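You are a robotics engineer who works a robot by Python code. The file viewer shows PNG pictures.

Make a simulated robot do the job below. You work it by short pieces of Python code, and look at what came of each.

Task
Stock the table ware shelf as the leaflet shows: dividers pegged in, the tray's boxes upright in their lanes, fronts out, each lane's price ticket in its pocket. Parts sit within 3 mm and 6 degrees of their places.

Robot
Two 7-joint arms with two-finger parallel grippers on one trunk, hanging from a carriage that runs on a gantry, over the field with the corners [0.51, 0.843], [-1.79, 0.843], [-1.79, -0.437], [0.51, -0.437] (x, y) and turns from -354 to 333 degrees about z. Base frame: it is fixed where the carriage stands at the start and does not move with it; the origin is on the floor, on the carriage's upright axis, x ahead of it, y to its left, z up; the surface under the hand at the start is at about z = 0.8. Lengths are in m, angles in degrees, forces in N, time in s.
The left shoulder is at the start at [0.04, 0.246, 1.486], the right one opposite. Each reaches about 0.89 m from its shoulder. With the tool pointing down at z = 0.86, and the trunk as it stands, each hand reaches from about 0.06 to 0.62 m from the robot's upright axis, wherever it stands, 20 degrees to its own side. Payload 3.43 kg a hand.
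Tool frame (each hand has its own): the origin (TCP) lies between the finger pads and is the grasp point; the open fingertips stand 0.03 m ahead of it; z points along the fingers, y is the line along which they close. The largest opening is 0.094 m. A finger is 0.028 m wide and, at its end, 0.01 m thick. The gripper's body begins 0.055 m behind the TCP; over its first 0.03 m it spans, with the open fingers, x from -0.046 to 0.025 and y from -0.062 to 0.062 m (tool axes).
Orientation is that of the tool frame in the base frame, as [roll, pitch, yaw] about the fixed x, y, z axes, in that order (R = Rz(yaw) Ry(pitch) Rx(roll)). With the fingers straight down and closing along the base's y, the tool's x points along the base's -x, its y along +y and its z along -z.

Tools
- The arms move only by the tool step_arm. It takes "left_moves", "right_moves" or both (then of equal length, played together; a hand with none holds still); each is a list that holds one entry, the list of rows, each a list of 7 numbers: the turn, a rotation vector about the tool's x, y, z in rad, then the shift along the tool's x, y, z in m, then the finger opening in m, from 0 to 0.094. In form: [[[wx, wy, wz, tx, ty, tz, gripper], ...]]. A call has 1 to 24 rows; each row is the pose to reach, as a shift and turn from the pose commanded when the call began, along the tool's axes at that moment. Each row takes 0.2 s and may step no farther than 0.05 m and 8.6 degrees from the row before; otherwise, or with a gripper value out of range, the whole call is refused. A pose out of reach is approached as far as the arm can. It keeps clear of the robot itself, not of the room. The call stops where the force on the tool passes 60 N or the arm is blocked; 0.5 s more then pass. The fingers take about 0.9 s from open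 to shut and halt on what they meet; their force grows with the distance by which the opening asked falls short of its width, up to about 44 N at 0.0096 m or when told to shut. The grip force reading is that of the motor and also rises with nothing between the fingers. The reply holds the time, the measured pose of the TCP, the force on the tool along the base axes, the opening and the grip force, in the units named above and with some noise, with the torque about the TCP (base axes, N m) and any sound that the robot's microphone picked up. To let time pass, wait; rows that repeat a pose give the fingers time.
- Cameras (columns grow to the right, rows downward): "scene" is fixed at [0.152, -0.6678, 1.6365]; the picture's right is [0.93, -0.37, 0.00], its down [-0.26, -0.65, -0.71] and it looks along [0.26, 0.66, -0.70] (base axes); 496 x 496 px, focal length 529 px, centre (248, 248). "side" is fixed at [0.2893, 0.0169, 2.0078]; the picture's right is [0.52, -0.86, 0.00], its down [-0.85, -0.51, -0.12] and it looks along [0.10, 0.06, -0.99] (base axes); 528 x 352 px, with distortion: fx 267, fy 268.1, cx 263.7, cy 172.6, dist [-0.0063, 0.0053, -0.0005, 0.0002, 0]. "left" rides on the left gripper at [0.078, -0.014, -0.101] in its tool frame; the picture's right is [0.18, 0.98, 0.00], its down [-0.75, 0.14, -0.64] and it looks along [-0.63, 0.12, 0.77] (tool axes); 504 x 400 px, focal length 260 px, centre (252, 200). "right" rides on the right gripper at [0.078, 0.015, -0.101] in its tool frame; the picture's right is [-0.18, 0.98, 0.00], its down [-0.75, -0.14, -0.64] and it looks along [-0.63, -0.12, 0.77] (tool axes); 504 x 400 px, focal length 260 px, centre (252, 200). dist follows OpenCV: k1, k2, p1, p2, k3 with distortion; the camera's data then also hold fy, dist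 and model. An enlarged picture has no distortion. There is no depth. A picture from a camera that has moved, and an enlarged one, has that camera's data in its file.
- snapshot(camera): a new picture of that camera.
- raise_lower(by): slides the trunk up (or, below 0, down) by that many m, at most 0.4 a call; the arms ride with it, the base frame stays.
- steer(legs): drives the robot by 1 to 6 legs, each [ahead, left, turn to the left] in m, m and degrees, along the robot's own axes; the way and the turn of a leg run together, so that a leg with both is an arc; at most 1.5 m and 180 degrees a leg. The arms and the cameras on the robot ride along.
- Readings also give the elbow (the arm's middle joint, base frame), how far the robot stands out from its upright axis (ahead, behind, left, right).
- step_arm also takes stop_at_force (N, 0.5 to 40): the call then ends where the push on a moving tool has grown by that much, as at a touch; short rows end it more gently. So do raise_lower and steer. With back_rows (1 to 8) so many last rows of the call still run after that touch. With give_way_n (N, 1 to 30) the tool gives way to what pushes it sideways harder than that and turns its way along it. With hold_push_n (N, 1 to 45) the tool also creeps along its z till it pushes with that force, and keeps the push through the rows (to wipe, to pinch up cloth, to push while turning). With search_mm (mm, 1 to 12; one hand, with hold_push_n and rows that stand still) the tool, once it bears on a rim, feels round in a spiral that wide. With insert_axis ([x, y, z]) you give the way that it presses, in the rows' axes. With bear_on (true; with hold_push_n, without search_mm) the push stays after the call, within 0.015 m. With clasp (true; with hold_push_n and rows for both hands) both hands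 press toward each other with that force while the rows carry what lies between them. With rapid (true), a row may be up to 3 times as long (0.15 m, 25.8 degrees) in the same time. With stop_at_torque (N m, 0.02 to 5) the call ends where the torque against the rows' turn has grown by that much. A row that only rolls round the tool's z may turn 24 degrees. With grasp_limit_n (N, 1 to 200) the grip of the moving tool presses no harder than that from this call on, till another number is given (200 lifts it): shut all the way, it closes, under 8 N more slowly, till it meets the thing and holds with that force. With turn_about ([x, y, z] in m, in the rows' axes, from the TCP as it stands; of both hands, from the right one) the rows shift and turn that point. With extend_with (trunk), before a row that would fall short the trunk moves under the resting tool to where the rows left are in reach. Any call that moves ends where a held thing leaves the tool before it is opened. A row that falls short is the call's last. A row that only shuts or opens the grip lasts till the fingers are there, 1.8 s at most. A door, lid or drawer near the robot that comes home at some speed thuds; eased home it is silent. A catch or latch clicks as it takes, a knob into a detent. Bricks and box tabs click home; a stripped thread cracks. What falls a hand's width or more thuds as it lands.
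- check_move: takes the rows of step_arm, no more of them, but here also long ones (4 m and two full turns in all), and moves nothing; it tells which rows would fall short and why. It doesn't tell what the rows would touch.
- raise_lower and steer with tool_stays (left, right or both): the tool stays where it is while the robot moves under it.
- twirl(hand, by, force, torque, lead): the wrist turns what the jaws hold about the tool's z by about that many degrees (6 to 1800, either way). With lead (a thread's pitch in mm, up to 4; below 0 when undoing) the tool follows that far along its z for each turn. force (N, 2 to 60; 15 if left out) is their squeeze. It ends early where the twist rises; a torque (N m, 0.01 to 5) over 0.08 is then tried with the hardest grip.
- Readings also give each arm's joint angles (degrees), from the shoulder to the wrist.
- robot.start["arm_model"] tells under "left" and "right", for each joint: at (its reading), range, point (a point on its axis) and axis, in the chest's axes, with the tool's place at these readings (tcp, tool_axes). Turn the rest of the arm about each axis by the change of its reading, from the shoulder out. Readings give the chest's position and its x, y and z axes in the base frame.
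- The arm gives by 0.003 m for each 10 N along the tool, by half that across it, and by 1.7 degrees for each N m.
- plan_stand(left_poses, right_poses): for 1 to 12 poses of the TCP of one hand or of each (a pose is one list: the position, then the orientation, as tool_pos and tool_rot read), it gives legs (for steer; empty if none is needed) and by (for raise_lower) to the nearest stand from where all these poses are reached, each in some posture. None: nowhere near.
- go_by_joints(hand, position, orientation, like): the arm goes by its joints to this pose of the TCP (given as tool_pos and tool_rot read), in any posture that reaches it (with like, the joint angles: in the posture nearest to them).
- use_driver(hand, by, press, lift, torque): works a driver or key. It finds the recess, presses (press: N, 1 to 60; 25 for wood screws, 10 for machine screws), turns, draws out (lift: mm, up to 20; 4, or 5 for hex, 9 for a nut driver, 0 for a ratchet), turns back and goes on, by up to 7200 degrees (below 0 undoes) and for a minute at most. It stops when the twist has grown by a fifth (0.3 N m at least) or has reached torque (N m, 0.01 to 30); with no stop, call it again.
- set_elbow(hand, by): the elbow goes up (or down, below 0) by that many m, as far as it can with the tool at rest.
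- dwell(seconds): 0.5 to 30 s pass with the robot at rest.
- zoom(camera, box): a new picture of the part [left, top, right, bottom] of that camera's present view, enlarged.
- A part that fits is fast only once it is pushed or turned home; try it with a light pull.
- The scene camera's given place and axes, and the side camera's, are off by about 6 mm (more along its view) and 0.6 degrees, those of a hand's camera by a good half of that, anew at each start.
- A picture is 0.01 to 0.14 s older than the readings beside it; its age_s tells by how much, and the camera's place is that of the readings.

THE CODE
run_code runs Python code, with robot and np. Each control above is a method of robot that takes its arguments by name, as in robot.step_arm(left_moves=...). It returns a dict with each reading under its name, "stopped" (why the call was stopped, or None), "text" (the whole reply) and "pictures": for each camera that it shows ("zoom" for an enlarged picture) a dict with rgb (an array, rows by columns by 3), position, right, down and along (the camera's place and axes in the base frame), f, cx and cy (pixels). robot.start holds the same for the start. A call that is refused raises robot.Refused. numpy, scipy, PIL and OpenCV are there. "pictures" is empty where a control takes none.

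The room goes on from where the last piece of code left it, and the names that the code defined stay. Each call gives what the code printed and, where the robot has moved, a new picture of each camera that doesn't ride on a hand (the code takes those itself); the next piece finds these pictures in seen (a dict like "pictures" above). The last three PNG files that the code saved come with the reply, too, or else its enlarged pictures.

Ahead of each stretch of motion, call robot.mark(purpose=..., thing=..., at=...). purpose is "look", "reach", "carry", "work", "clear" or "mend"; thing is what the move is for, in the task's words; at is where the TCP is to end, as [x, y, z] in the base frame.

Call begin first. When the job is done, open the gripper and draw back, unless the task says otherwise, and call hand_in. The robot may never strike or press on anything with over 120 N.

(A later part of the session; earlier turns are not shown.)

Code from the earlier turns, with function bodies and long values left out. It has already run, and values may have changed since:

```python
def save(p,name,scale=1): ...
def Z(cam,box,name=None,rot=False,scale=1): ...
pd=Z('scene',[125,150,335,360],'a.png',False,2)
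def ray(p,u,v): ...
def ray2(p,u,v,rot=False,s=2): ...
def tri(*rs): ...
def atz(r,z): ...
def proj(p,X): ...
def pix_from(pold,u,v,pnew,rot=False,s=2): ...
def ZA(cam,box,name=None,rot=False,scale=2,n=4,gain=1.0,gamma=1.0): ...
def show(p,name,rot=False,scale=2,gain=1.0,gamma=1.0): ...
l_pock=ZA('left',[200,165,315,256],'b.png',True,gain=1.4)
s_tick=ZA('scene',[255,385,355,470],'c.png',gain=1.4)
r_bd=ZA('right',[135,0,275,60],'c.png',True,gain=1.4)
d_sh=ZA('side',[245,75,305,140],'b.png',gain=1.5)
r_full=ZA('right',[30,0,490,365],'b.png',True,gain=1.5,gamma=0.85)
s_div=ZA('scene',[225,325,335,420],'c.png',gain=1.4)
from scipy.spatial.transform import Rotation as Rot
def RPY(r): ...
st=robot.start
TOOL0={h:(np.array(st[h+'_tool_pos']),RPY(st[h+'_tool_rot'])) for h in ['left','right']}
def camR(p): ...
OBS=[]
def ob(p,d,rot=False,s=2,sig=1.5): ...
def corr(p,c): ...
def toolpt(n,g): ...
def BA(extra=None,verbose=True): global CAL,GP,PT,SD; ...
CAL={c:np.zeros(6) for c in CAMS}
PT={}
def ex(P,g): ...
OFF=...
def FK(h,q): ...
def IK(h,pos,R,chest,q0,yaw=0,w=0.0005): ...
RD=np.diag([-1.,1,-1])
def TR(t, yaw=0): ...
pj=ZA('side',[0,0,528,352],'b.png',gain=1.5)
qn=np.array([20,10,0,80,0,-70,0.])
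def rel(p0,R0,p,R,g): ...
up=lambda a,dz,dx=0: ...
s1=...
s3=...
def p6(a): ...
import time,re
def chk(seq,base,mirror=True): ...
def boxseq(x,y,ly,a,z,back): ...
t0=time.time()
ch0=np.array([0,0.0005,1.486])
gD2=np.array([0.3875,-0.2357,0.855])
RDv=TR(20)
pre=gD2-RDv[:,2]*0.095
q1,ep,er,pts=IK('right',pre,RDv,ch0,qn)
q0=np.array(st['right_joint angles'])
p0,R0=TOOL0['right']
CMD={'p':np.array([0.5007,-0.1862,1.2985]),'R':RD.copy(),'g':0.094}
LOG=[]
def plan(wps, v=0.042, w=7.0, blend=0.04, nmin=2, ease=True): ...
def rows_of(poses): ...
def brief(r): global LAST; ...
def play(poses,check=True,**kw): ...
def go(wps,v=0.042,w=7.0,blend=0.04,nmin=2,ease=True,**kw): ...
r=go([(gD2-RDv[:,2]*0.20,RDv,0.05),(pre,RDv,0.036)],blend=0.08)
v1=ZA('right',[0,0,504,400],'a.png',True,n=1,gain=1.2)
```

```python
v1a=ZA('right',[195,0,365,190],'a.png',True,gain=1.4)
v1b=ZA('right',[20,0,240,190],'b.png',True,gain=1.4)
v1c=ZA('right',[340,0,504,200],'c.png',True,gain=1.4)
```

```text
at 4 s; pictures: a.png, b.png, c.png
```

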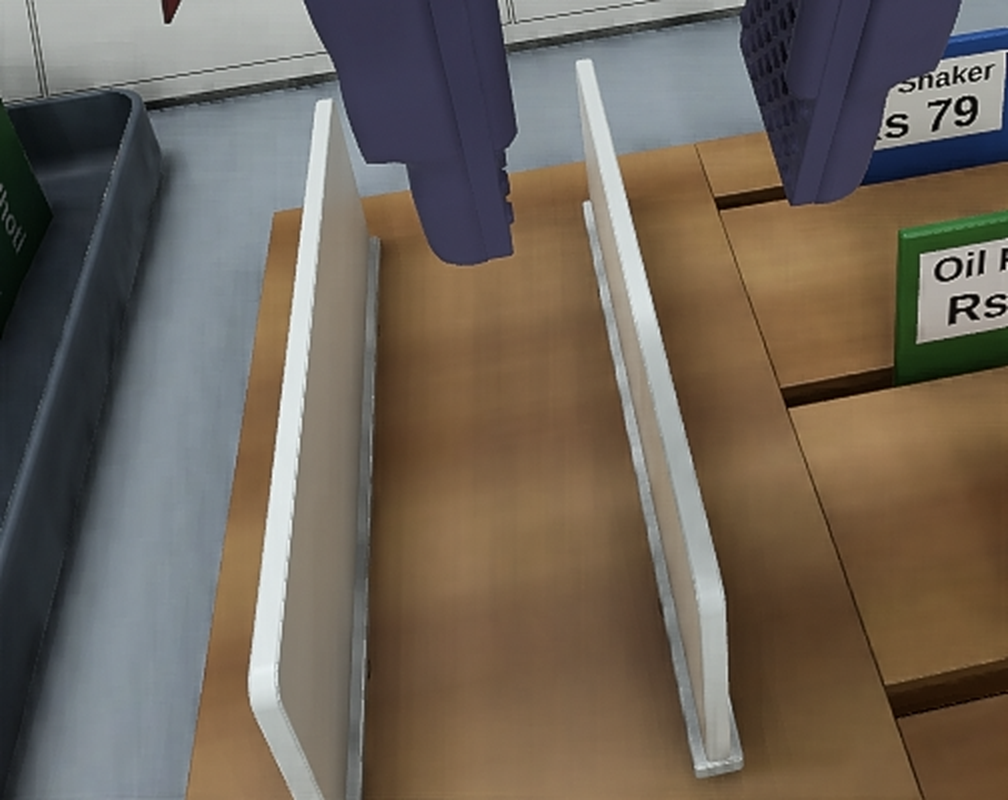

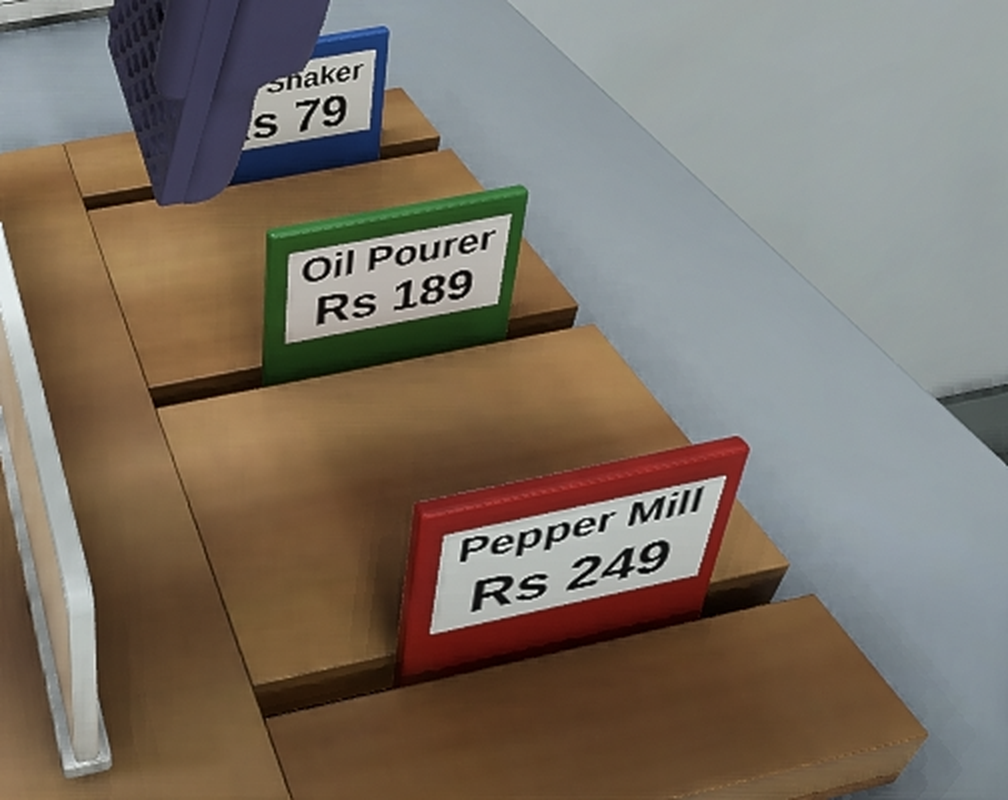

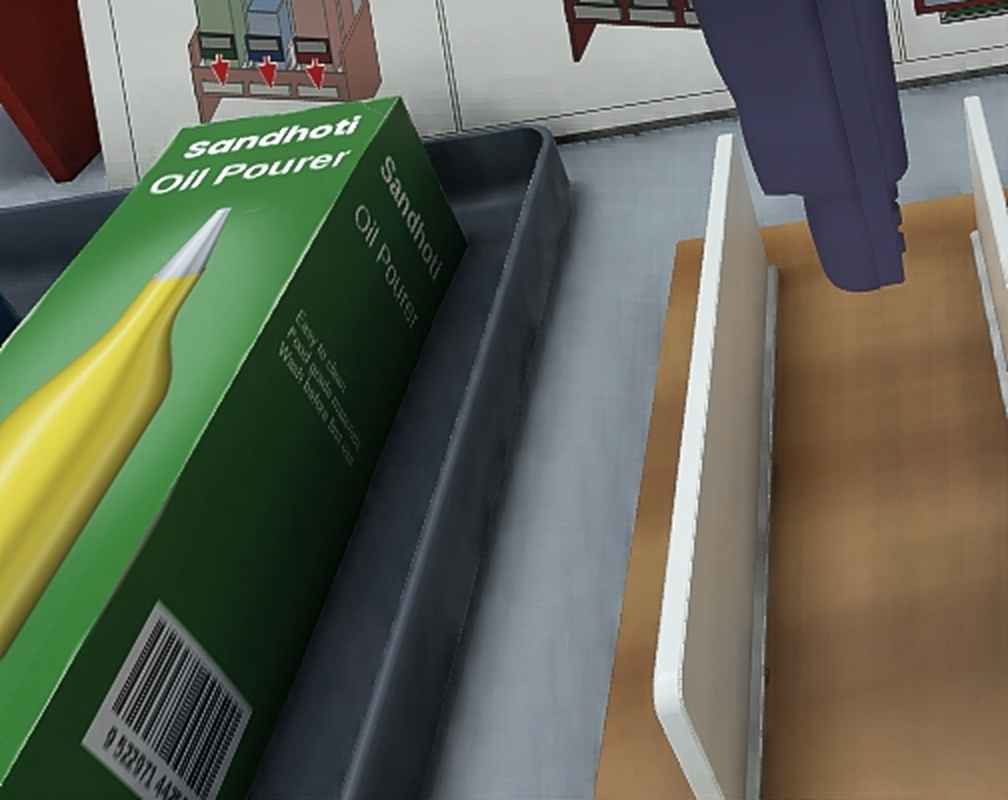

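```python
OBS[:]=[o for o in OBS if o[1] not in('p2Rt','p3Lt') and o[1][1:3]!=':q']
for n in('p2Rt','p3Lt'): PT.pop(n)
ob(v1a,{'bdFL':(274,212),'bdFM':(695,144),'sl3b':(716,198),'sl3a':(720,210),'sl2b':(780,390),'sl2a':(787,408),'sl1b':(884,687),'sl1a':(896,718),
        'f2NR':(743,763),'f2FL':(584,203),'f1FR':(379,239)},True,sig=2)
ob(v1b,{'bdFR':(401,88),'bdNR':(929,733),'se1a':(813,594),'se1b':(788,566),'se2a':(592,324),'se2b':(578,307),'se3a':(451,149),'se3b':(440,137),
        'lR1':(443,536),'lR2':(726,475),'lR3':(703,574),'lR4':(430,634),'lG1':(289,255),'lG2':(511,214),'lG3':(499,303),'lG4':(285,343),'lB2':(376,50),'lB3':(369,129),
        'tR_L':(421,505),'tR_R':(741,441),'tG_L':(272,232),'tG_R':(522,189),'tB_R':(385,29)},True,sig=2)
ob(v1c,{'G2FL':(182,128),'G2FR':(400,97),'g2FRb':(467,243)},True,sig=2.5)
ob(pd,{'g2FRb':(843,765)},sig=3)
ob(s_tick,{'se1a':(256,926),'se1b':(291,913),'se2a':(598,791),'se2b':(629,779),'se3a':(925,662),'se3b':(951,653),
        'lR1':(121,425),'lR2':(240,692),'lR3':(221,761),'lR4':(104,488),'lG1':(453,302),'lG2':(582,562),'lG3':(557,629),'lG4':(430,375),'lB2':(912,433),'lB3':(881,505)},sig=2)
ob(s_div,{'f2NR':(227,764),'f1FR':(703,314)},sig=2.5)
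ob(r_bd,{'f2FL':(391,686),'se3a':(889,608),'se3b':(879,584)},True,sig=2)
def ex(P,g):
    e=[]
    hs=[n for n in P if n[0]=='h']; zs=np.array([P[n][2] for n in hs]+[P['floorBL'][2]]); e+=list((zs-zs.mean())/0.0002)
    zs=np.array([P[n][2] for n in P if n[:2] in('bd','sl','se')]); e+=list((zs-zs.mean())/0.0003)
    zs=np.array([P[n][2] for n in P if n[0]=='w']); e+=list((zs-zs.mean())/0.0002)
    for b in ['G','R','B']:
        zs=np.array([P[n][2] for n in P if n[0]==b and n[1] in '12']); e+=list((zs-zs.mean())/0.0007)
    return e
BA(ex)
for n in PT:
    if n[0] in 'dflgtb' or n[:2] in('sl','se','G2') or n in('hF2','hB2','w1L'): print(n,PT[n],(SD[n]*1000).round(1))
def cp(p):
    o,R=corr(p,CAL[p['cam']]); q=dict(p); q.update(position=o,right=R[:,0],down=R[:,1],along=R[:,2],cx=p['cx']+OFF,cy=p['cy']+OFF); return q
def rr(p,u,v,rot=None,s=2):
    if rot is None: rot=p['cam'] in('left','right')
    return ray2(cp(p),u,v,rot,s)
def pp(p,X,rot=None,s=2):
    if rot is None: rot=p['cam'] in('left','right')
    uv=proj(cp(p),X); H,W=p['rgb'].shape[:2]
    if rot: uv=np.array([W-1,H-1])-uv
    return (uv+0.5)*s-0.5
def at(r,k,val): o,d=r; return o+d*(val-o[k])/d[k]
zf=PT['f2NR'][2]
print('foot near L,R',at(rr(v1a,696,770),2,zf),at(rr(v1a,743,763),2,zf),'far L',at(rr(v1a,584,203),2,zf))
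zt=PT['d2N'][2]
print('top edge',[at(rr(v1a,*q),2,zt).round(4) for q in [(577,64),(591,62),(694,585),(718,578)]])
print('top edge d1',[at(rr(v1a,*q),2,zt).round(4) for q in [(317,103),(332,101),(251,660),(279,655)]])
```

```text
rms 0.4503089646989941
scene [-0.5117  0.1391 -8.3254] [ 0.2394  0.1842 -0.207 ] sd [1.8 1.6 2. ] [0.04 0.05 0.09]
side [-1.4474  1.2272 -3.1554] [-0.0797 -0.0465  0.0742] sd [3.5 3.6 2.2] [0.17 0.17 0.08]
left [ 0.651  -2.5775  4.4842] [ 0.1309 -0.1086 -0.1802] sd [0.5 1.6 1.7] [0.12 0.17 0.1 ]
right [ 0.2378 -0.3986 -0.7421] [0.2533 0.2644 0.1209] sd [0.5 1.6 1.7] [0.08 0.09 0.06]
g [ 0.0241  0.0218  0.0397 -0.0602  0.0238  0.0473 -0.0703 -0.0518]
G2FL [ 0.5055 -0.0283  0.8553] [1.7 0.9 1.7]
G2FR [ 0.5059 -0.0835  0.855 ] [1.8 0.8 1.7]
G2NL [ 0.3169 -0.0307  0.8554] [1.8 1.3 1.8]
G2NR [ 0.3172 -0.0836  0.8554] [1.8 1.2 1.8]
bdFL [ 0.4773 -0.1519  0.8113] [1.5 0.5 1.5]
bdFM [ 0.477  -0.2666  0.8113] [1.6 0.5 1.5]
bdFR [ 0.4771 -0.3663  0.8113] [1.6 0.6 1.5]
bdNL [ 0.3083 -0.1523  0.8113] [1.7 0.7 1.5]
bdNM [ 0.3083 -0.2668  0.8112] [1.7 0.7 1.5]
bdNR [ 0.308  -0.3667  0.8112] [1.7 0.6 1.5]
d1F [ 0.4566 -0.1762  0.8611] [1.6 0.5 1.9]
d1N [ 0.3287 -0.1762  0.8613] [1.7 0.8 2.1]
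d2F [ 0.4566 -0.2359  0.8607] [1.6 0.5 1.8]
d2N [ 0.3285 -0.2361  0.8611] [1.7 0.8 2. ]
floorBL [0.716  0.3079 0.9156] [1.6 1.  1.6]
hB2 [0.6835 0.2264 0.9156] [1.5 0.8 1.6]
hF2 [0.6084 0.2264 0.9157] [1.5 0.7 1.6]
sl1a [ 0.3303 -0.2667  0.8113] [1.7 0.5 1.5]
sl1b [ 0.3352 -0.2666  0.8113] [1.6 0.5 1.5]
sl2a [ 0.3904 -0.2665  0.8113] [1.6 0.5 1.5]
sl2b [ 0.395  -0.2665  0.8113] [1.6 0.5 1.5]
sl3a [ 0.4502 -0.2669  0.8113] [1.6 0.5 1.5]
sl3b [ 0.455  -0.2669  0.8113] [1.6 0.5 1.5]
tB_L [ 0.4578 -0.2924  0.8489] [1.6 0.5 1.7]
tB_R [ 0.457  -0.3467  0.849 ] [1.6 0.6 1.6]
tG_L [ 0.3972 -0.2925  0.8496] [1.6 0.5 1.6]
tG_R [ 0.3972 -0.3467  0.8488] [1.7 0.6 1.6]
tR_L [ 0.3375 -0.2925  0.8496] [1.7 0.5 1.7]
tR_R [ 0.3374 -0.3467  0.8491] [1.7 0.5 1.6]
w1L [0.5701 0.2978 0.9009] [1.5 0.7 1.5]
f1FR [ 0.457  -0.1806  0.8154] [1.7 0.7 1.8]
f2FL [ 0.457  -0.2329  0.8156] [1.6 0.5 1.7]
f2NR [ 0.3275 -0.2401  0.8152] [1.7 0.5 1.8]
g2FRb [ 0.5063 -0.0836  0.7998] [2.6 1.5 2.6]
lB2 [ 0.4549 -0.3437  0.8447] [1.6 0.6 1.6]
lB3 [ 0.4528 -0.3435  0.8209] [1.6 0.6 1.6]
lG1 [ 0.395  -0.2954  0.8447] [1.6 0.5 1.6]
lG2 [ 0.395  -0.3439  0.8444] [1.7 0.6 1.6]
lG3 [ 0.3927 -0.3435  0.8214] [1.7 0.6 1.6]
lG4 [ 0.3927 -0.2953  0.8215] [1.7 0.5 1.6]
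lR1 [ 0.3352 -0.2955  0.8444] [1.7 0.5 1.6]
lR2 [ 0.3352 -0.3438  0.8444] [1.7 0.5 1.6]
lR3 [ 0.3325 -0.3439  0.8218] [1.7 0.5 1.6]
lR4 [ 0.3325 -0.2947  0.8227] [1.7 0.5 1.7]
se1a [ 0.3299 -0.3661  0.8113] [1.7 0.6 1.5]
se1b [ 0.3354 -0.3662  0.8112] [1.7 0.6 1.5]
se2a [ 0.3901 -0.3662  0.8112] [1.7 0.6 1.5]
se2b [ 0.3954 -0.3663  0.8112] [1.7 0.6 1.5]
se3a [ 0.4498 -0.3663  0.8113] [1.6 0.6 1.5]
se3b [ 0.4549 -0.3663  0.8111] [1.6 0.6 1.5]
foot near L,R [ 0.3279 -0.2334  0.8152] [ 0.3274 -0.2408  0.8152] far L [ 0.4574 -0.2339  0.8152]
top edge [array([ 0.4547, -0.2358,  0.8611]), array([ 0.4546, -0.2391,  0.8611]), array([ 0.3306, -0.2352,  0.8611]), array([ 0.3309, -0.2387,  0.8611])]
top edge d1 [array([ 0.4552, -0.1757,  0.8611]), array([ 0.4551, -0.1791,  0.8611]), array([ 0.3331, -0.1752,  0.8611]), array([ 0.3329, -0.1789,  0.8611])]
at 4 s; pictures: none, as the robot has not moved
```

```python
gD2=np.array([0.3874,-0.2368,0.855])
r=go([(gD2,RDv,0.028)],v=0.03)
r=play([(gD2,RDv,0.0)],check=False)
v2=ZA('right',[0,0,504,400],'a.png',True,n=1,gain=1.3)
v2a=ZA('right',[130,0,370,230],'b.png',True,gain=1.4)
print(RDv.T@(v2['position']-gD2))
```

```text
t 5.4 stop None pos [0.3881, -0.237, 0.8533] rot [-180.0, 19.8, -179.7] F [-0.7, 0.4, -0.2] T [0.0, -0.02, -0.01] gap 0.0279 gf 0.0
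   cmd [ 0.3874 -0.2368  0.855 ] err mm [ 0.7 -0.2 -1.7] deg [-0.   0.2  0.3] q [58.5, 39.3, -123.9, 90.9, -18.1, -38.0, 127.5] chest [-0.0002, 0.0011, 1.485]
    ["right joints allow a turn about the tool's z of: [190.0, -320.0]"]
t 6.0 stop None pos [0.3882, -0.2369, 0.8533] rot [-179.9, 19.6, 179.8] F [-0.5, 0.0, -0.1] T [0.0, 0.0, 0.03] gap 0.0075 gf 44.1
   cmd [ 0.3874 -0.2368  0.855 ] err mm [ 0.8 -0.1 -1.7] deg [-0.09  0.4  -0.23] q [58.3, 39.3, -123.6, 90.9, -18.3, -38.2, 128.0] chest [-0.0002, 0.0011, 1.485]
    ['right_mean force: [-0.31, 0.14, -0.2]', "right joints allow a turn about the tool's z of: [190.0, -320.0]"]
[ 0.0768  0.0143 -0.101 ]
at 6 s; pictures: scene, side, a.png, b.png
```

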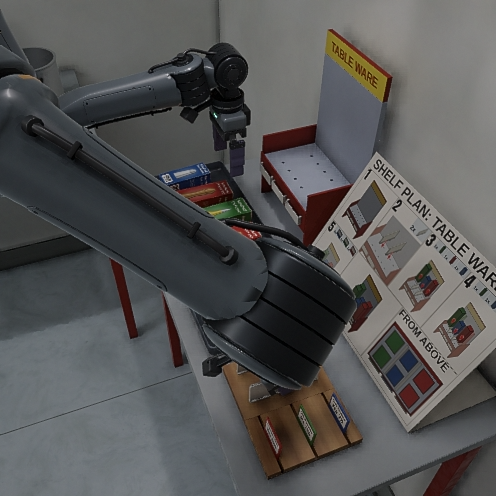

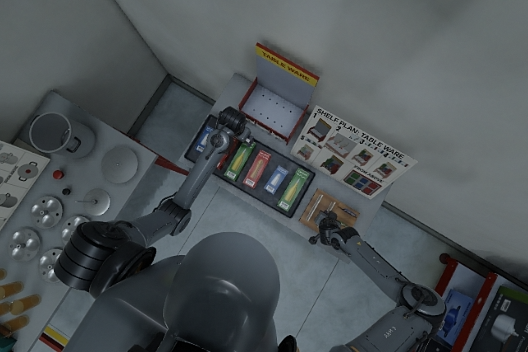

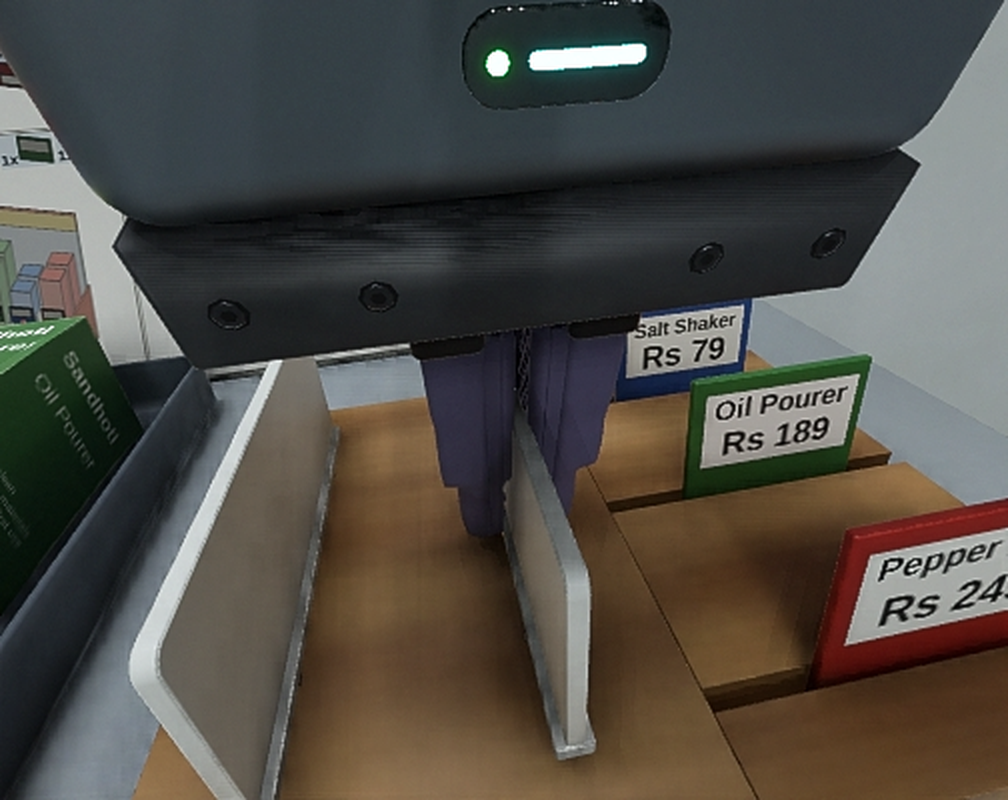

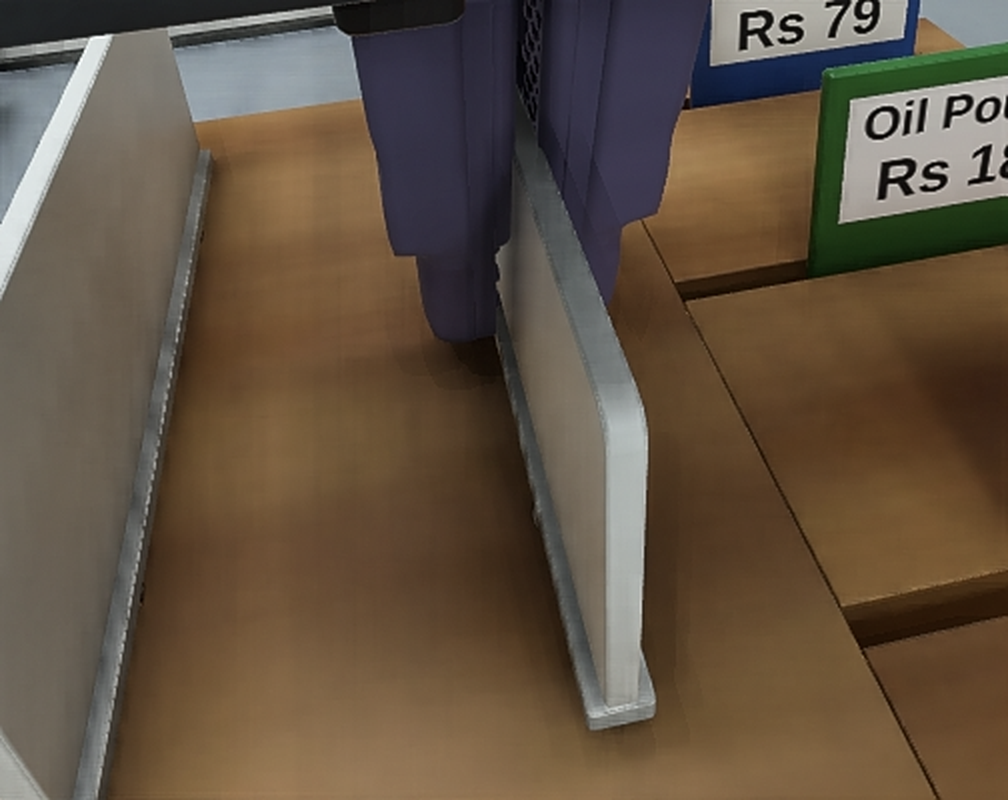

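```python
print('foot near L,R',at(rr(v2a,590,720),2,zf),at(rr(v2a,655,708),2,zf))
print('top',[at(rr(v2a,*q),2,zt).round(4) for q in [(596,380),(632,372),(527,190),(553,185)]])
ob(v2a,{'sl2b':(676,284),'sl2a':(684,301),'sl1b':(841,609),'sl1a':(862,650),'lG1':(851,99),'lG4':(839,223),'f1FR':(212,152)},True,sig=2)
# nominal mount of the right camera in the tool frame
Rm=TOOL0['right'][1].T@camR(r_full); tm=np.array([0.078,0.0145,-0.101])
def toolof(p):
    R=camR(p)@Rm.T; return p['position']-R@tm,R
print('tool from cam',toolof(v2a)[0],np.degrees(Rot.from_matrix(toolof(v2a)[1]@RDv.T).as_rotvec()))
robot.mark(purpose='carry',thing='divider',at=[0.641,0.2264,0.959])
r=go([(gD2+[0,0,0.016],RDv,0.0)],v=0.008,stop_at_force=12)
v3a=ZA('right',[130,0,370,230],'b.png',True,gain=1.4)
```

```text
foot near L,R [ 0.3288 -0.2339  0.8152] [ 0.3286 -0.2412  0.8152]
top [array([ 0.3346, -0.2366,  0.8611]), array([ 0.3347, -0.2399,  0.8611]), array([ 0.3638, -0.2364,  0.8611]), array([ 0.364 , -0.2395,  0.8611])]
tool from cam [ 0.3882 -0.2376  0.855 ] [-0.1347  0.212  -0.2148]
t 7.3 stop None pos [0.388, -0.2379, 0.8705] rot [-179.9, 19.6, 179.8] F [-0.4, -0.3, -0.6] T [0.0, -0.03, -0.07] gap 0.0075 gf 44.0
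   cmd [ 0.3874 -0.2368  0.871 ] err mm [ 0.6 -1.1 -0.5] deg [-0.09  0.4  -0.23] q [60.5, 40.6, -123.9, 94.2, -20.2, -39.2, 129.3] chest [-0.0005, 0.0001, 1.4838]
    ["right joints allow a turn about the tool's z of: [190.0, -320.0]"]
at 7 s; pictures: scene, side, b.png
```

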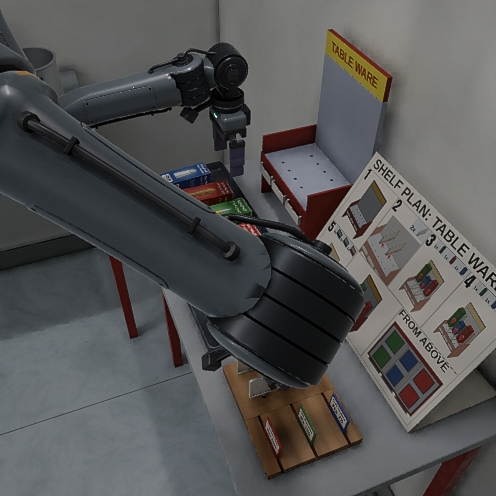

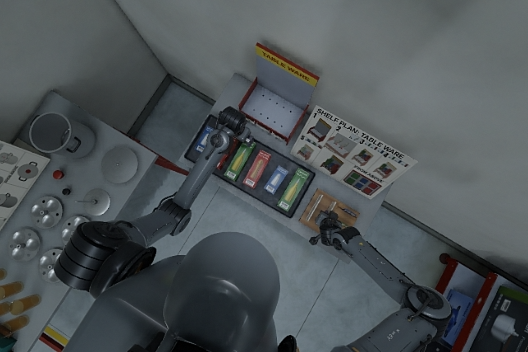

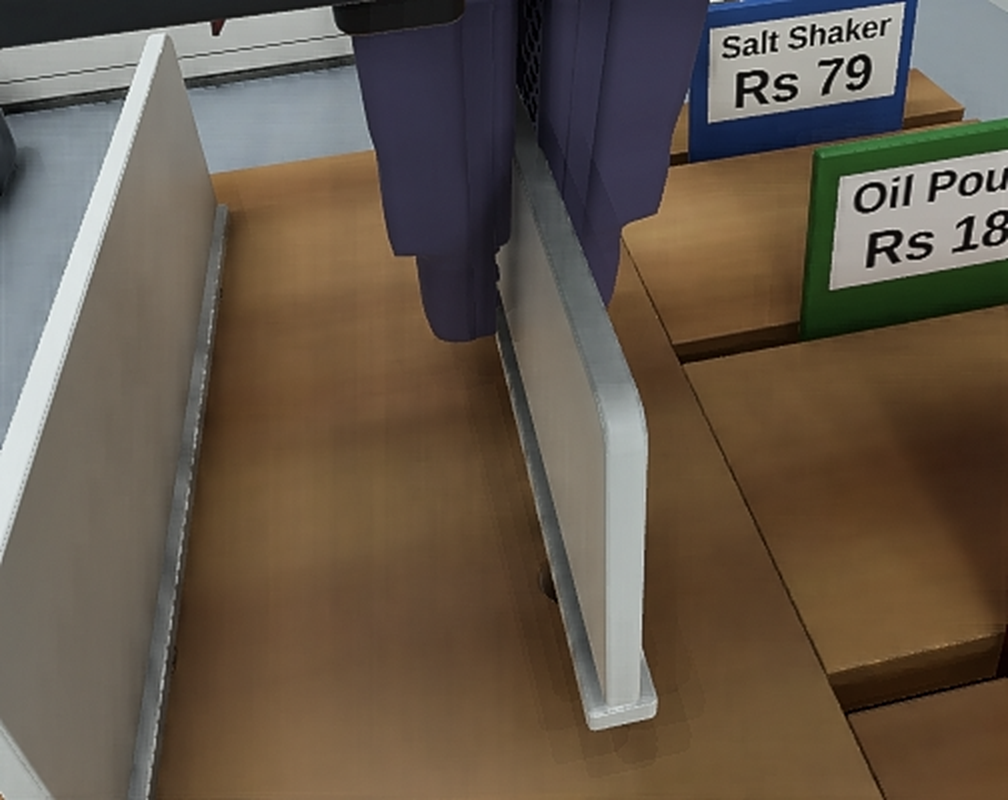

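```python
r=go([(gD2+[0,0,0.05],RDv,0.0),(np.array([0.40,-0.17,1.02]),RDv,0.0)],blend=0.03)
before=np.array(r['right_tool_pos']); b0=np.array(r['robot x, y, heading']); tb=toolof(Z('right',[0,0,504,400]))
r=robot.steer(legs=[[0.08,0.38,0]])
print(r['text'])
v4=ZA('right',[0,0,504,400],'a.png',True,n=1,gain=1.3)
ta=toolof(v4); print(tb[0],ta[0],np.degrees(Rot.from_matrix(ta[1]@tb[1].T).as_rotvec()))
```

```text
t 8.9 stop None pos [0.4009, -0.1704, 1.0209] rot [179.9, 20.0, 179.8] F [-0.2, 0.8, -0.8] T [-0.01, 0.01, 0.01] gap 0.0075 gf 44.3
   cmd [ 0.4  -0.17  1.02] err mm [ 0.9 -0.4  0.9] deg [ 0.09 -0.   -0.17] q [72.6, 39.9, -111.4, 114.2, -56.0, -43.7, 156.3] chest [0.0001, 0.0001, 1.4863]
    ["right joints allow a turn about the tool's z of: [20.0, -340.0]"]
time: 11.5
left_tool_pos: [0.5443, 0.6173, 0.9996]
left_tool_rot: [-180.0, 0.0, -179.9]
left_force: [0.2, -0.8, -0.6]
left_ft_torque: [0.01, -0.01, 0.02]
left_finger_gap: 0.0941
left_grasp_force: 0.0
left_joint angles: [5.8, 0.2, -1.3, 95.1, 1.7, -100.9, -0.4]
left_elbow: [0.1817, 0.624, 1.1502]
right_tool_pos: [0.4799, 0.2064, 1.0197]
right_tool_rot: [179.9, 19.9, 179.9]
right_force: [-1.0, -0.3, -0.4]
right_ft_torque: [0.01, -0.01, 0.0]
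right_finger_gap: 0.0075
right_grasp_force: 44.4
right_joint angles: [72.5, 40.0, -111.4, 114.2, -55.9, -43.7, 156.2]
right_elbow: [0.3801, -0.063, 1.393]
trunk travel left (down, up): [-0.639, 0.142]
robot x, y, heading: [0.0793, 0.3781, 0.2]
stands out: [0.512, 0.094, 0.304, 0.517]
chest position: [0.0793, 0.3755, 1.4859]
chest axes: [[1.0, 0.0016, 0.0], [-0.0016, 1.0, 0.0001], [0.0, -0.0001, 1.0]]
[ 0.4023 -0.1697  1.0196] [0.4811 0.2068 1.0196] [0.0965 0.1683 0.0565]
at 12 s; pictures: scene, side, a.png
```

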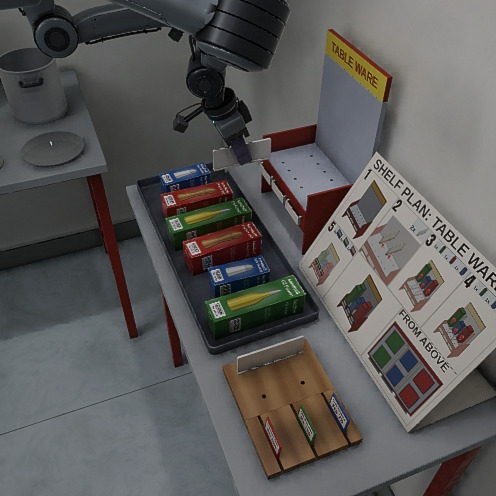

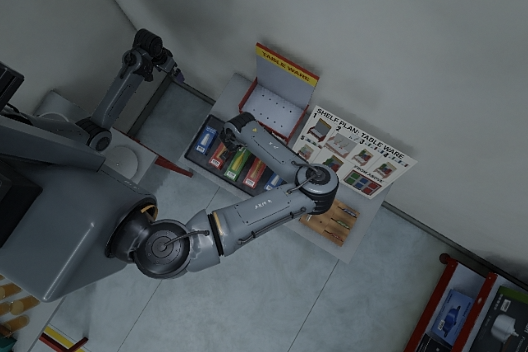

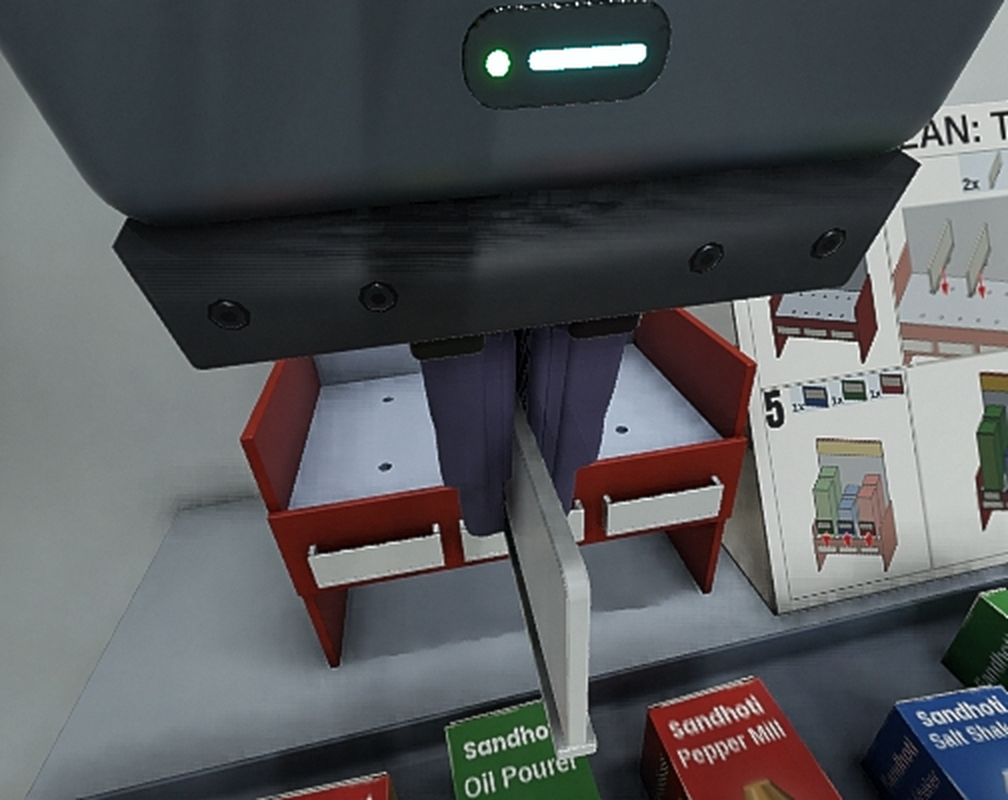

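```python
CMD['p']=np.array([0.4795,0.2062,1.02]); CMD['R']=TR(20,0.09)
s4=ZA('scene',[200,105,283,188],'a.png',gain=1.5)
v4a=ZA('right',[255,55,395,235],'b.png',True,gain=1.3)
v4b=ZA('right',[110,90,240,250],'c.png',True,gain=1.3)
```

```text
at 12 s; pictures: a.png, b.png, c.png
```

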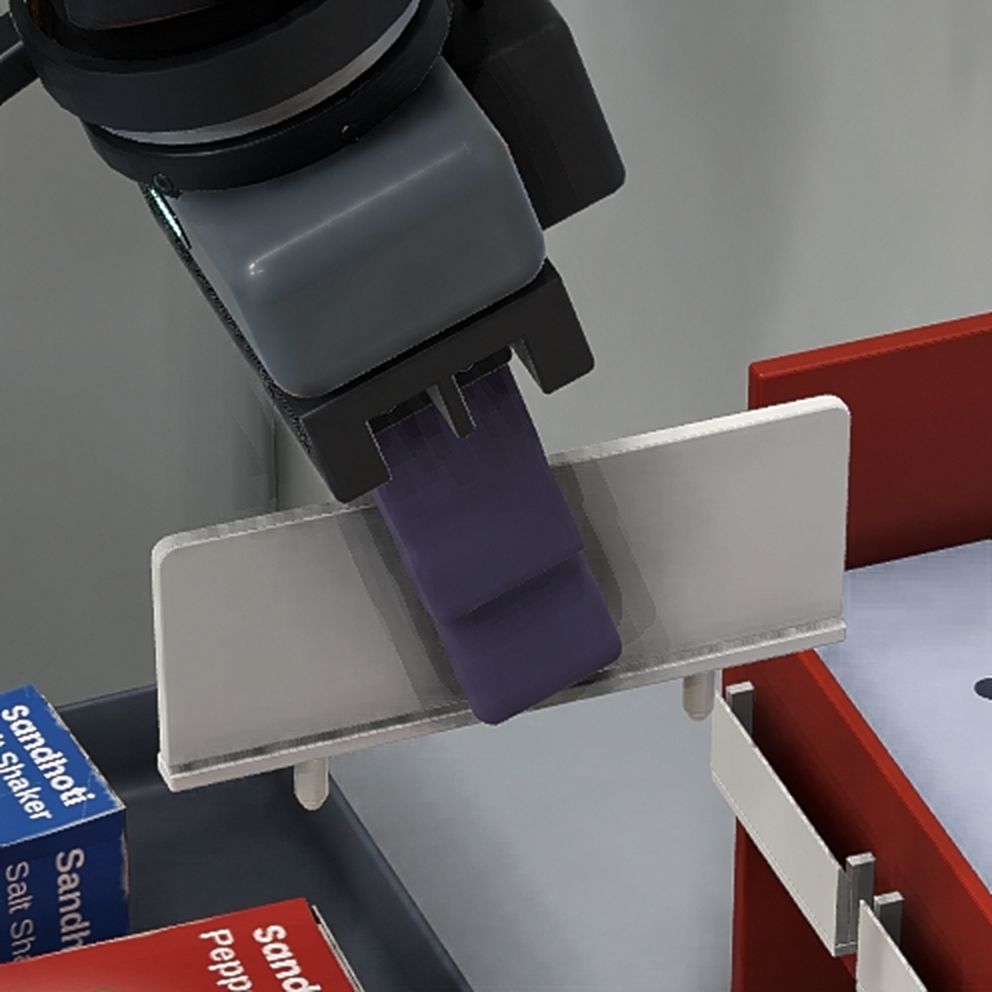

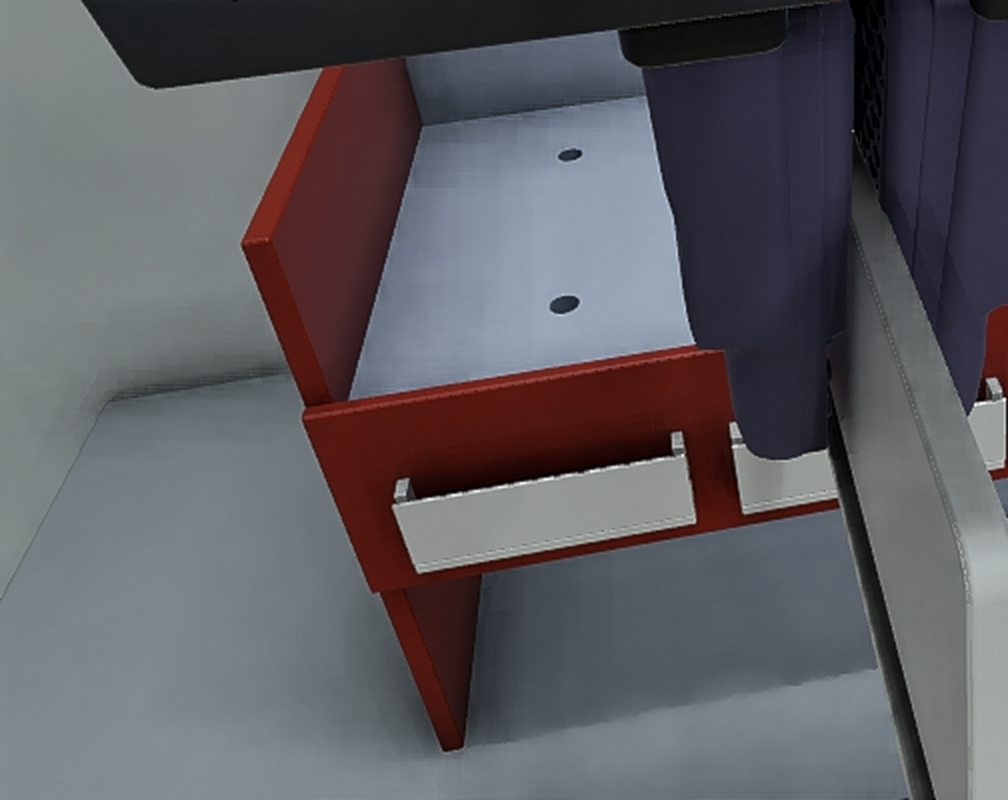

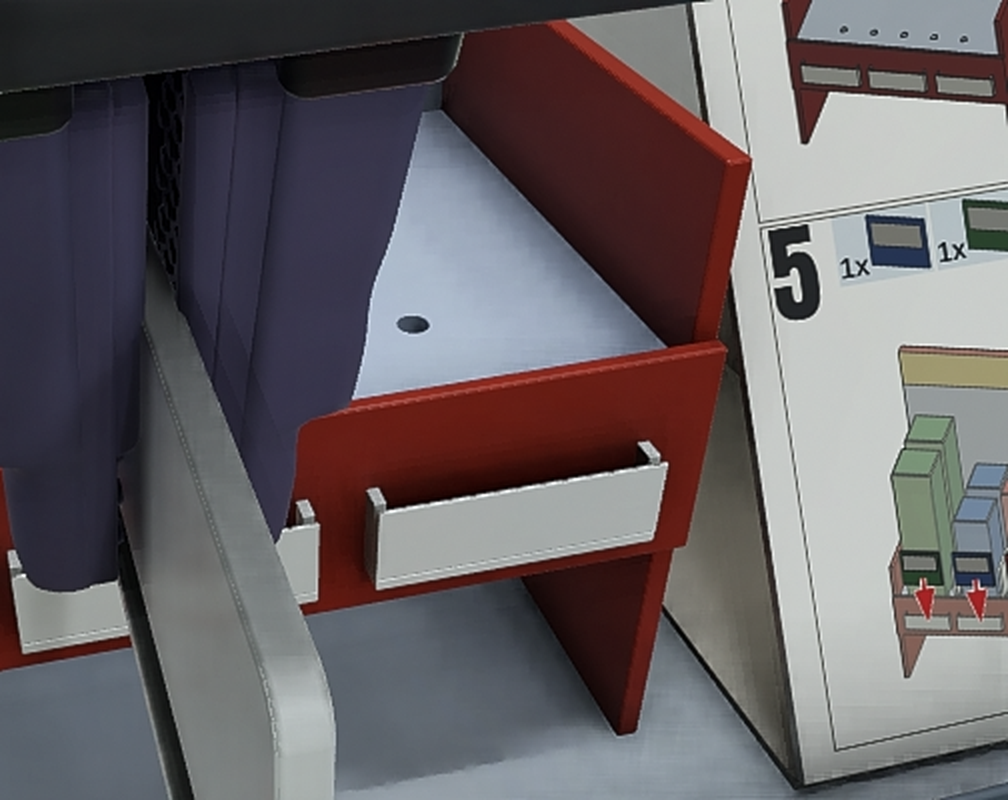

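```python
ob(v4a,{'hB1':(570,155),'hF1':(564,304),'floorBL':(423,126),'w1L':(402,488),'w1R':(677,439),'p1Lt':(392,505),'p1Rt':(686,455),'p1Rb':(695,522),'p2Lt':(732,448),'footL':(453,750)},True)
ob(v4b,{'hF5':(413,324),'w3L':(375,497),'w3R':(649,451),'w2R':(305,509),'p3Rt':(667,463),'p3Rb':(653,538),'p2Rb':(318,600),'floorBR':(441,111)},True)
ob(d_sh,{'floorBR':(847,387)},sig=2.5)
ob(l_pock,{'footL':(237,733)},True,sig=3)
ob(s4,{'w1L':(739,689),'w1R':(860,859),'w2L':(888,898)})
import inspect
_src=None
BA(ex)
for n in PT:
    if n[0] in 'hwp' or n[:2] in('fl','fo'): print(n,PT[n],(SD[n]*1000).round(1))
print('hand view', at(rr(v4a,570,155),2,PT['hB1'][2]), at(rr(v4a,564,304),2,PT['hB1'][2]), at(rr(v4b,413,324),2,PT['hB1'][2]))
tp,tR=toolof(v4); print('tool',tp,np.degrees(Rot.from_matrix(tR@RDv.T).as_rotvec()))
for n,q in [('peg near tip',(311,806)),('peg far tip',(699,717))]: print(n,at(rr(s4,*q),1,tp[1]),at(rr(s4,*q),1,tp[1])-tp)
for n,q in [('foot near R top',(171,779)),('foot near R bot',(172,792)),('foot far R top',(846,627)),('foot far R bot',(846,639))]: print(n,at(rr(s4,*q),1,tp[1]-0.004)-tp)
# the foot's near corner seen by hand camera and scene camera
q=dict(v3a); q.update({k:v4[k] for k in('position','right','down','along')})
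Rz_=camR(v2).T@camR(v2a); print(np.degrees(Rot.from_matrix(Rz_).as_rotvec()))
X,e=tri(rr(q,655,708),rr(s4,171,779)); print('foot corner',X,X-tp,e)
for q_ in [(304,415),(343,503),(549,258),(594,366)]: print(tR.T@(at(rr(s4,*q_),1,tp[1]-0.047)-tp))
```

```text
rms 0.48183490493952275
scene [ 1.0617 -1.5332 -8.3136] [ 0.213   0.1784 -0.1713] sd [1.4 1.3 1.4] [0.04 0.04 0.07]
side [-1.659  -0.9036 -3.5544] [-0.1268  0.0183  0.1018] sd [3.4 3.4 1.7] [0.16 0.17 0.06]
left [ 0.5324 -0.76    4.3389] [ 0.1403 -0.2416 -0.1529] sd [0.4 1.4 1.3] [0.11 0.14 0.1 ]
right [ 0.9581  1.4219 -1.0738] [0.2329 0.245  0.0944] sd [0.4 1.4 1.3] [0.07 0.08 0.05]
g [ 0.0225  0.0219  0.0399 -0.0613  0.0222  0.0475 -0.0715 -0.0529]
floorBL [0.7172 0.3069 0.9169] [1.4 0.7 1.3]
hB1 [0.6847 0.2597 0.9169] [1.3 0.6 1.3]
hB2 [0.6848 0.2258 0.9169] [1.3 0.6 1.3]
hB3 [0.6847 0.1917 0.9169] [1.3 0.6 1.3]
hB4 [0.6848 0.1577 0.9169] [1.3 0.6 1.3]
hB5 [0.6847 0.1236 0.9169] [1.3 0.6 1.3]
hF1 [0.6097 0.2595 0.917 ] [1.3 0.6 1.3]
hF2 [0.6097 0.2259 0.9169] [1.3 0.6 1.3]
hF3 [0.6098 0.1917 0.9169] [1.3 0.6 1.3]
hF4 [0.6097 0.1578 0.9169] [1.3 0.5 1.3]
hF5 [0.6098 0.1237 0.9169] [1.3 0.5 1.3]
p1Lt [0.5664 0.2983 0.9022] [1.3 0.6 1.4]
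p1Rb [0.5663 0.2346 0.8806] [1.3 0.5 1.3]
p1Rt [0.5667 0.2344 0.9018] [1.3 0.5 1.3]
p2Lt [0.5665 0.2237 0.9019] [1.3 0.5 1.3]
p2Rb [0.5662 0.1598 0.8808] [1.3 0.5 1.3]
p3Rb [0.5667 0.0827 0.8805] [1.3 0.5 1.3]
p3Rt [0.5664 0.0827 0.9017] [1.3 0.5 1.3]
w1L [0.5716 0.2972 0.902 ] [1.3 0.5 1.3]
w1R [0.5715 0.2358 0.902 ] [1.3 0.5 1.3]
w2L [0.5716 0.2223 0.9019] [1.3 0.5 1.3]
w2R [0.5717 0.1609 0.9019] [1.3 0.5 1.3]
w3L [0.5716 0.1455 0.9018] [1.3 0.5 1.3]
w3R [0.5715 0.0841 0.9019] [1.2 0.5 1.3]
floorBR [0.7165 0.0744 0.9165] [1.9 0.8 1.6]
footL [0.5781 0.31   0.7982] [ 7.3  3.1 10.6]
hand view [0.6836 0.2588 0.9169] [0.6095 0.259  0.9169] [0.6093 0.1236 0.9169]
tool [0.4811 0.2068 1.0196] [-0.0044  0.2652 -0.1559]
peg near tip [0.449  0.2068 0.9666] [-0.0321  0.     -0.053 ]
peg far tip [0.5244 0.2068 0.9668] [ 0.0433  0.     -0.0528]
foot near R top [-0.0593 -0.004  -0.0373]
foot near R bot [-0.0593 -0.004  -0.0401]
foot far R top [ 0.0703 -0.004  -0.0372]
foot far R bot [ 0.0704 -0.004  -0.0399]
[0. 0. 0.]
foot corner [0.4221 0.2036 0.9817] [-0.059  -0.0032 -0.0379] [np.float64(0.0), np.float64(0.0)]
[ 0.0239 -0.0471 -0.0728]
[ 0.0241 -0.0471 -0.0535]
[-0.0228 -0.047  -0.077 ]
[-0.0229 -0.047  -0.0536]
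at 12 s; pictures: none, as the robot has not moved
```

```python
RDs=TR(20.2,0.2)
hov=np.array([0.6394,0.2241,0.975])
def chk2(seq):
    rows=[rel(CMD['p'],CMD['R'],p,TR(t) if np.isscalar(t) else t,0.06) for p,t in seq]
    s=robot.check_move(right_moves=[rows])['text']; return s
print(chk2([((0.62,0.224,1.015),20),(hov,20),(hov-[0,0,0.018],20),((0.55,0.2,1.06),20),((0.36,-0.177,0.95),20),((0.387,-0.177,0.855),20),((0.39,-0.177,1.0),20),((0.5,0.15,1.03),20),((0.64,0.157,0.958),20)]))
r=go([(np.array([0.632,0.2241,1.015]),RDs,0.0),(hov,RDs,0.0)],v=0.03,blend=0.03)
s5=ZA('scene',[255,125,338,208],'a.png',gain=1.5)
v5=ZA('right',[130,0,370,230],'b.png',True,gain=1.3)
d5=ZA('side',[245,75,305,140],'c.png',gain=1.5)
print(toolof(v5)[0]-CMD['p'],np.degrees(Rot.from_matrix(toolof(v5)[1]@RDv.T).as_rotvec()))
```

```text
every row is in reach
t 13.5 stop None pos [0.6396, 0.2248, 0.975] rot [179.9, 19.9, 179.9] F [0.5, 0.2, -0.9] T [-0.01, 0.01, -0.03] gap 0.0075 gf 44.4
   cmd [0.6394 0.2241 0.975 ] err mm [0.2 0.7 0. ] deg [ 0.09  0.3  -0.27] q [71.0, 25.2, -108.9, 76.4, -46.2, -25.7, 137.2] chest [0.0784, 0.3756, 1.4885]
    ["right joints allow a turn about the tool's z of: [190.0, -330.0]"]
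[-0.0007  0.0013  0.0013] [ 0.0052  0.1597 -0.0938]
at 13 s; pictures: scene, side, a.png, b.png, c.png
```

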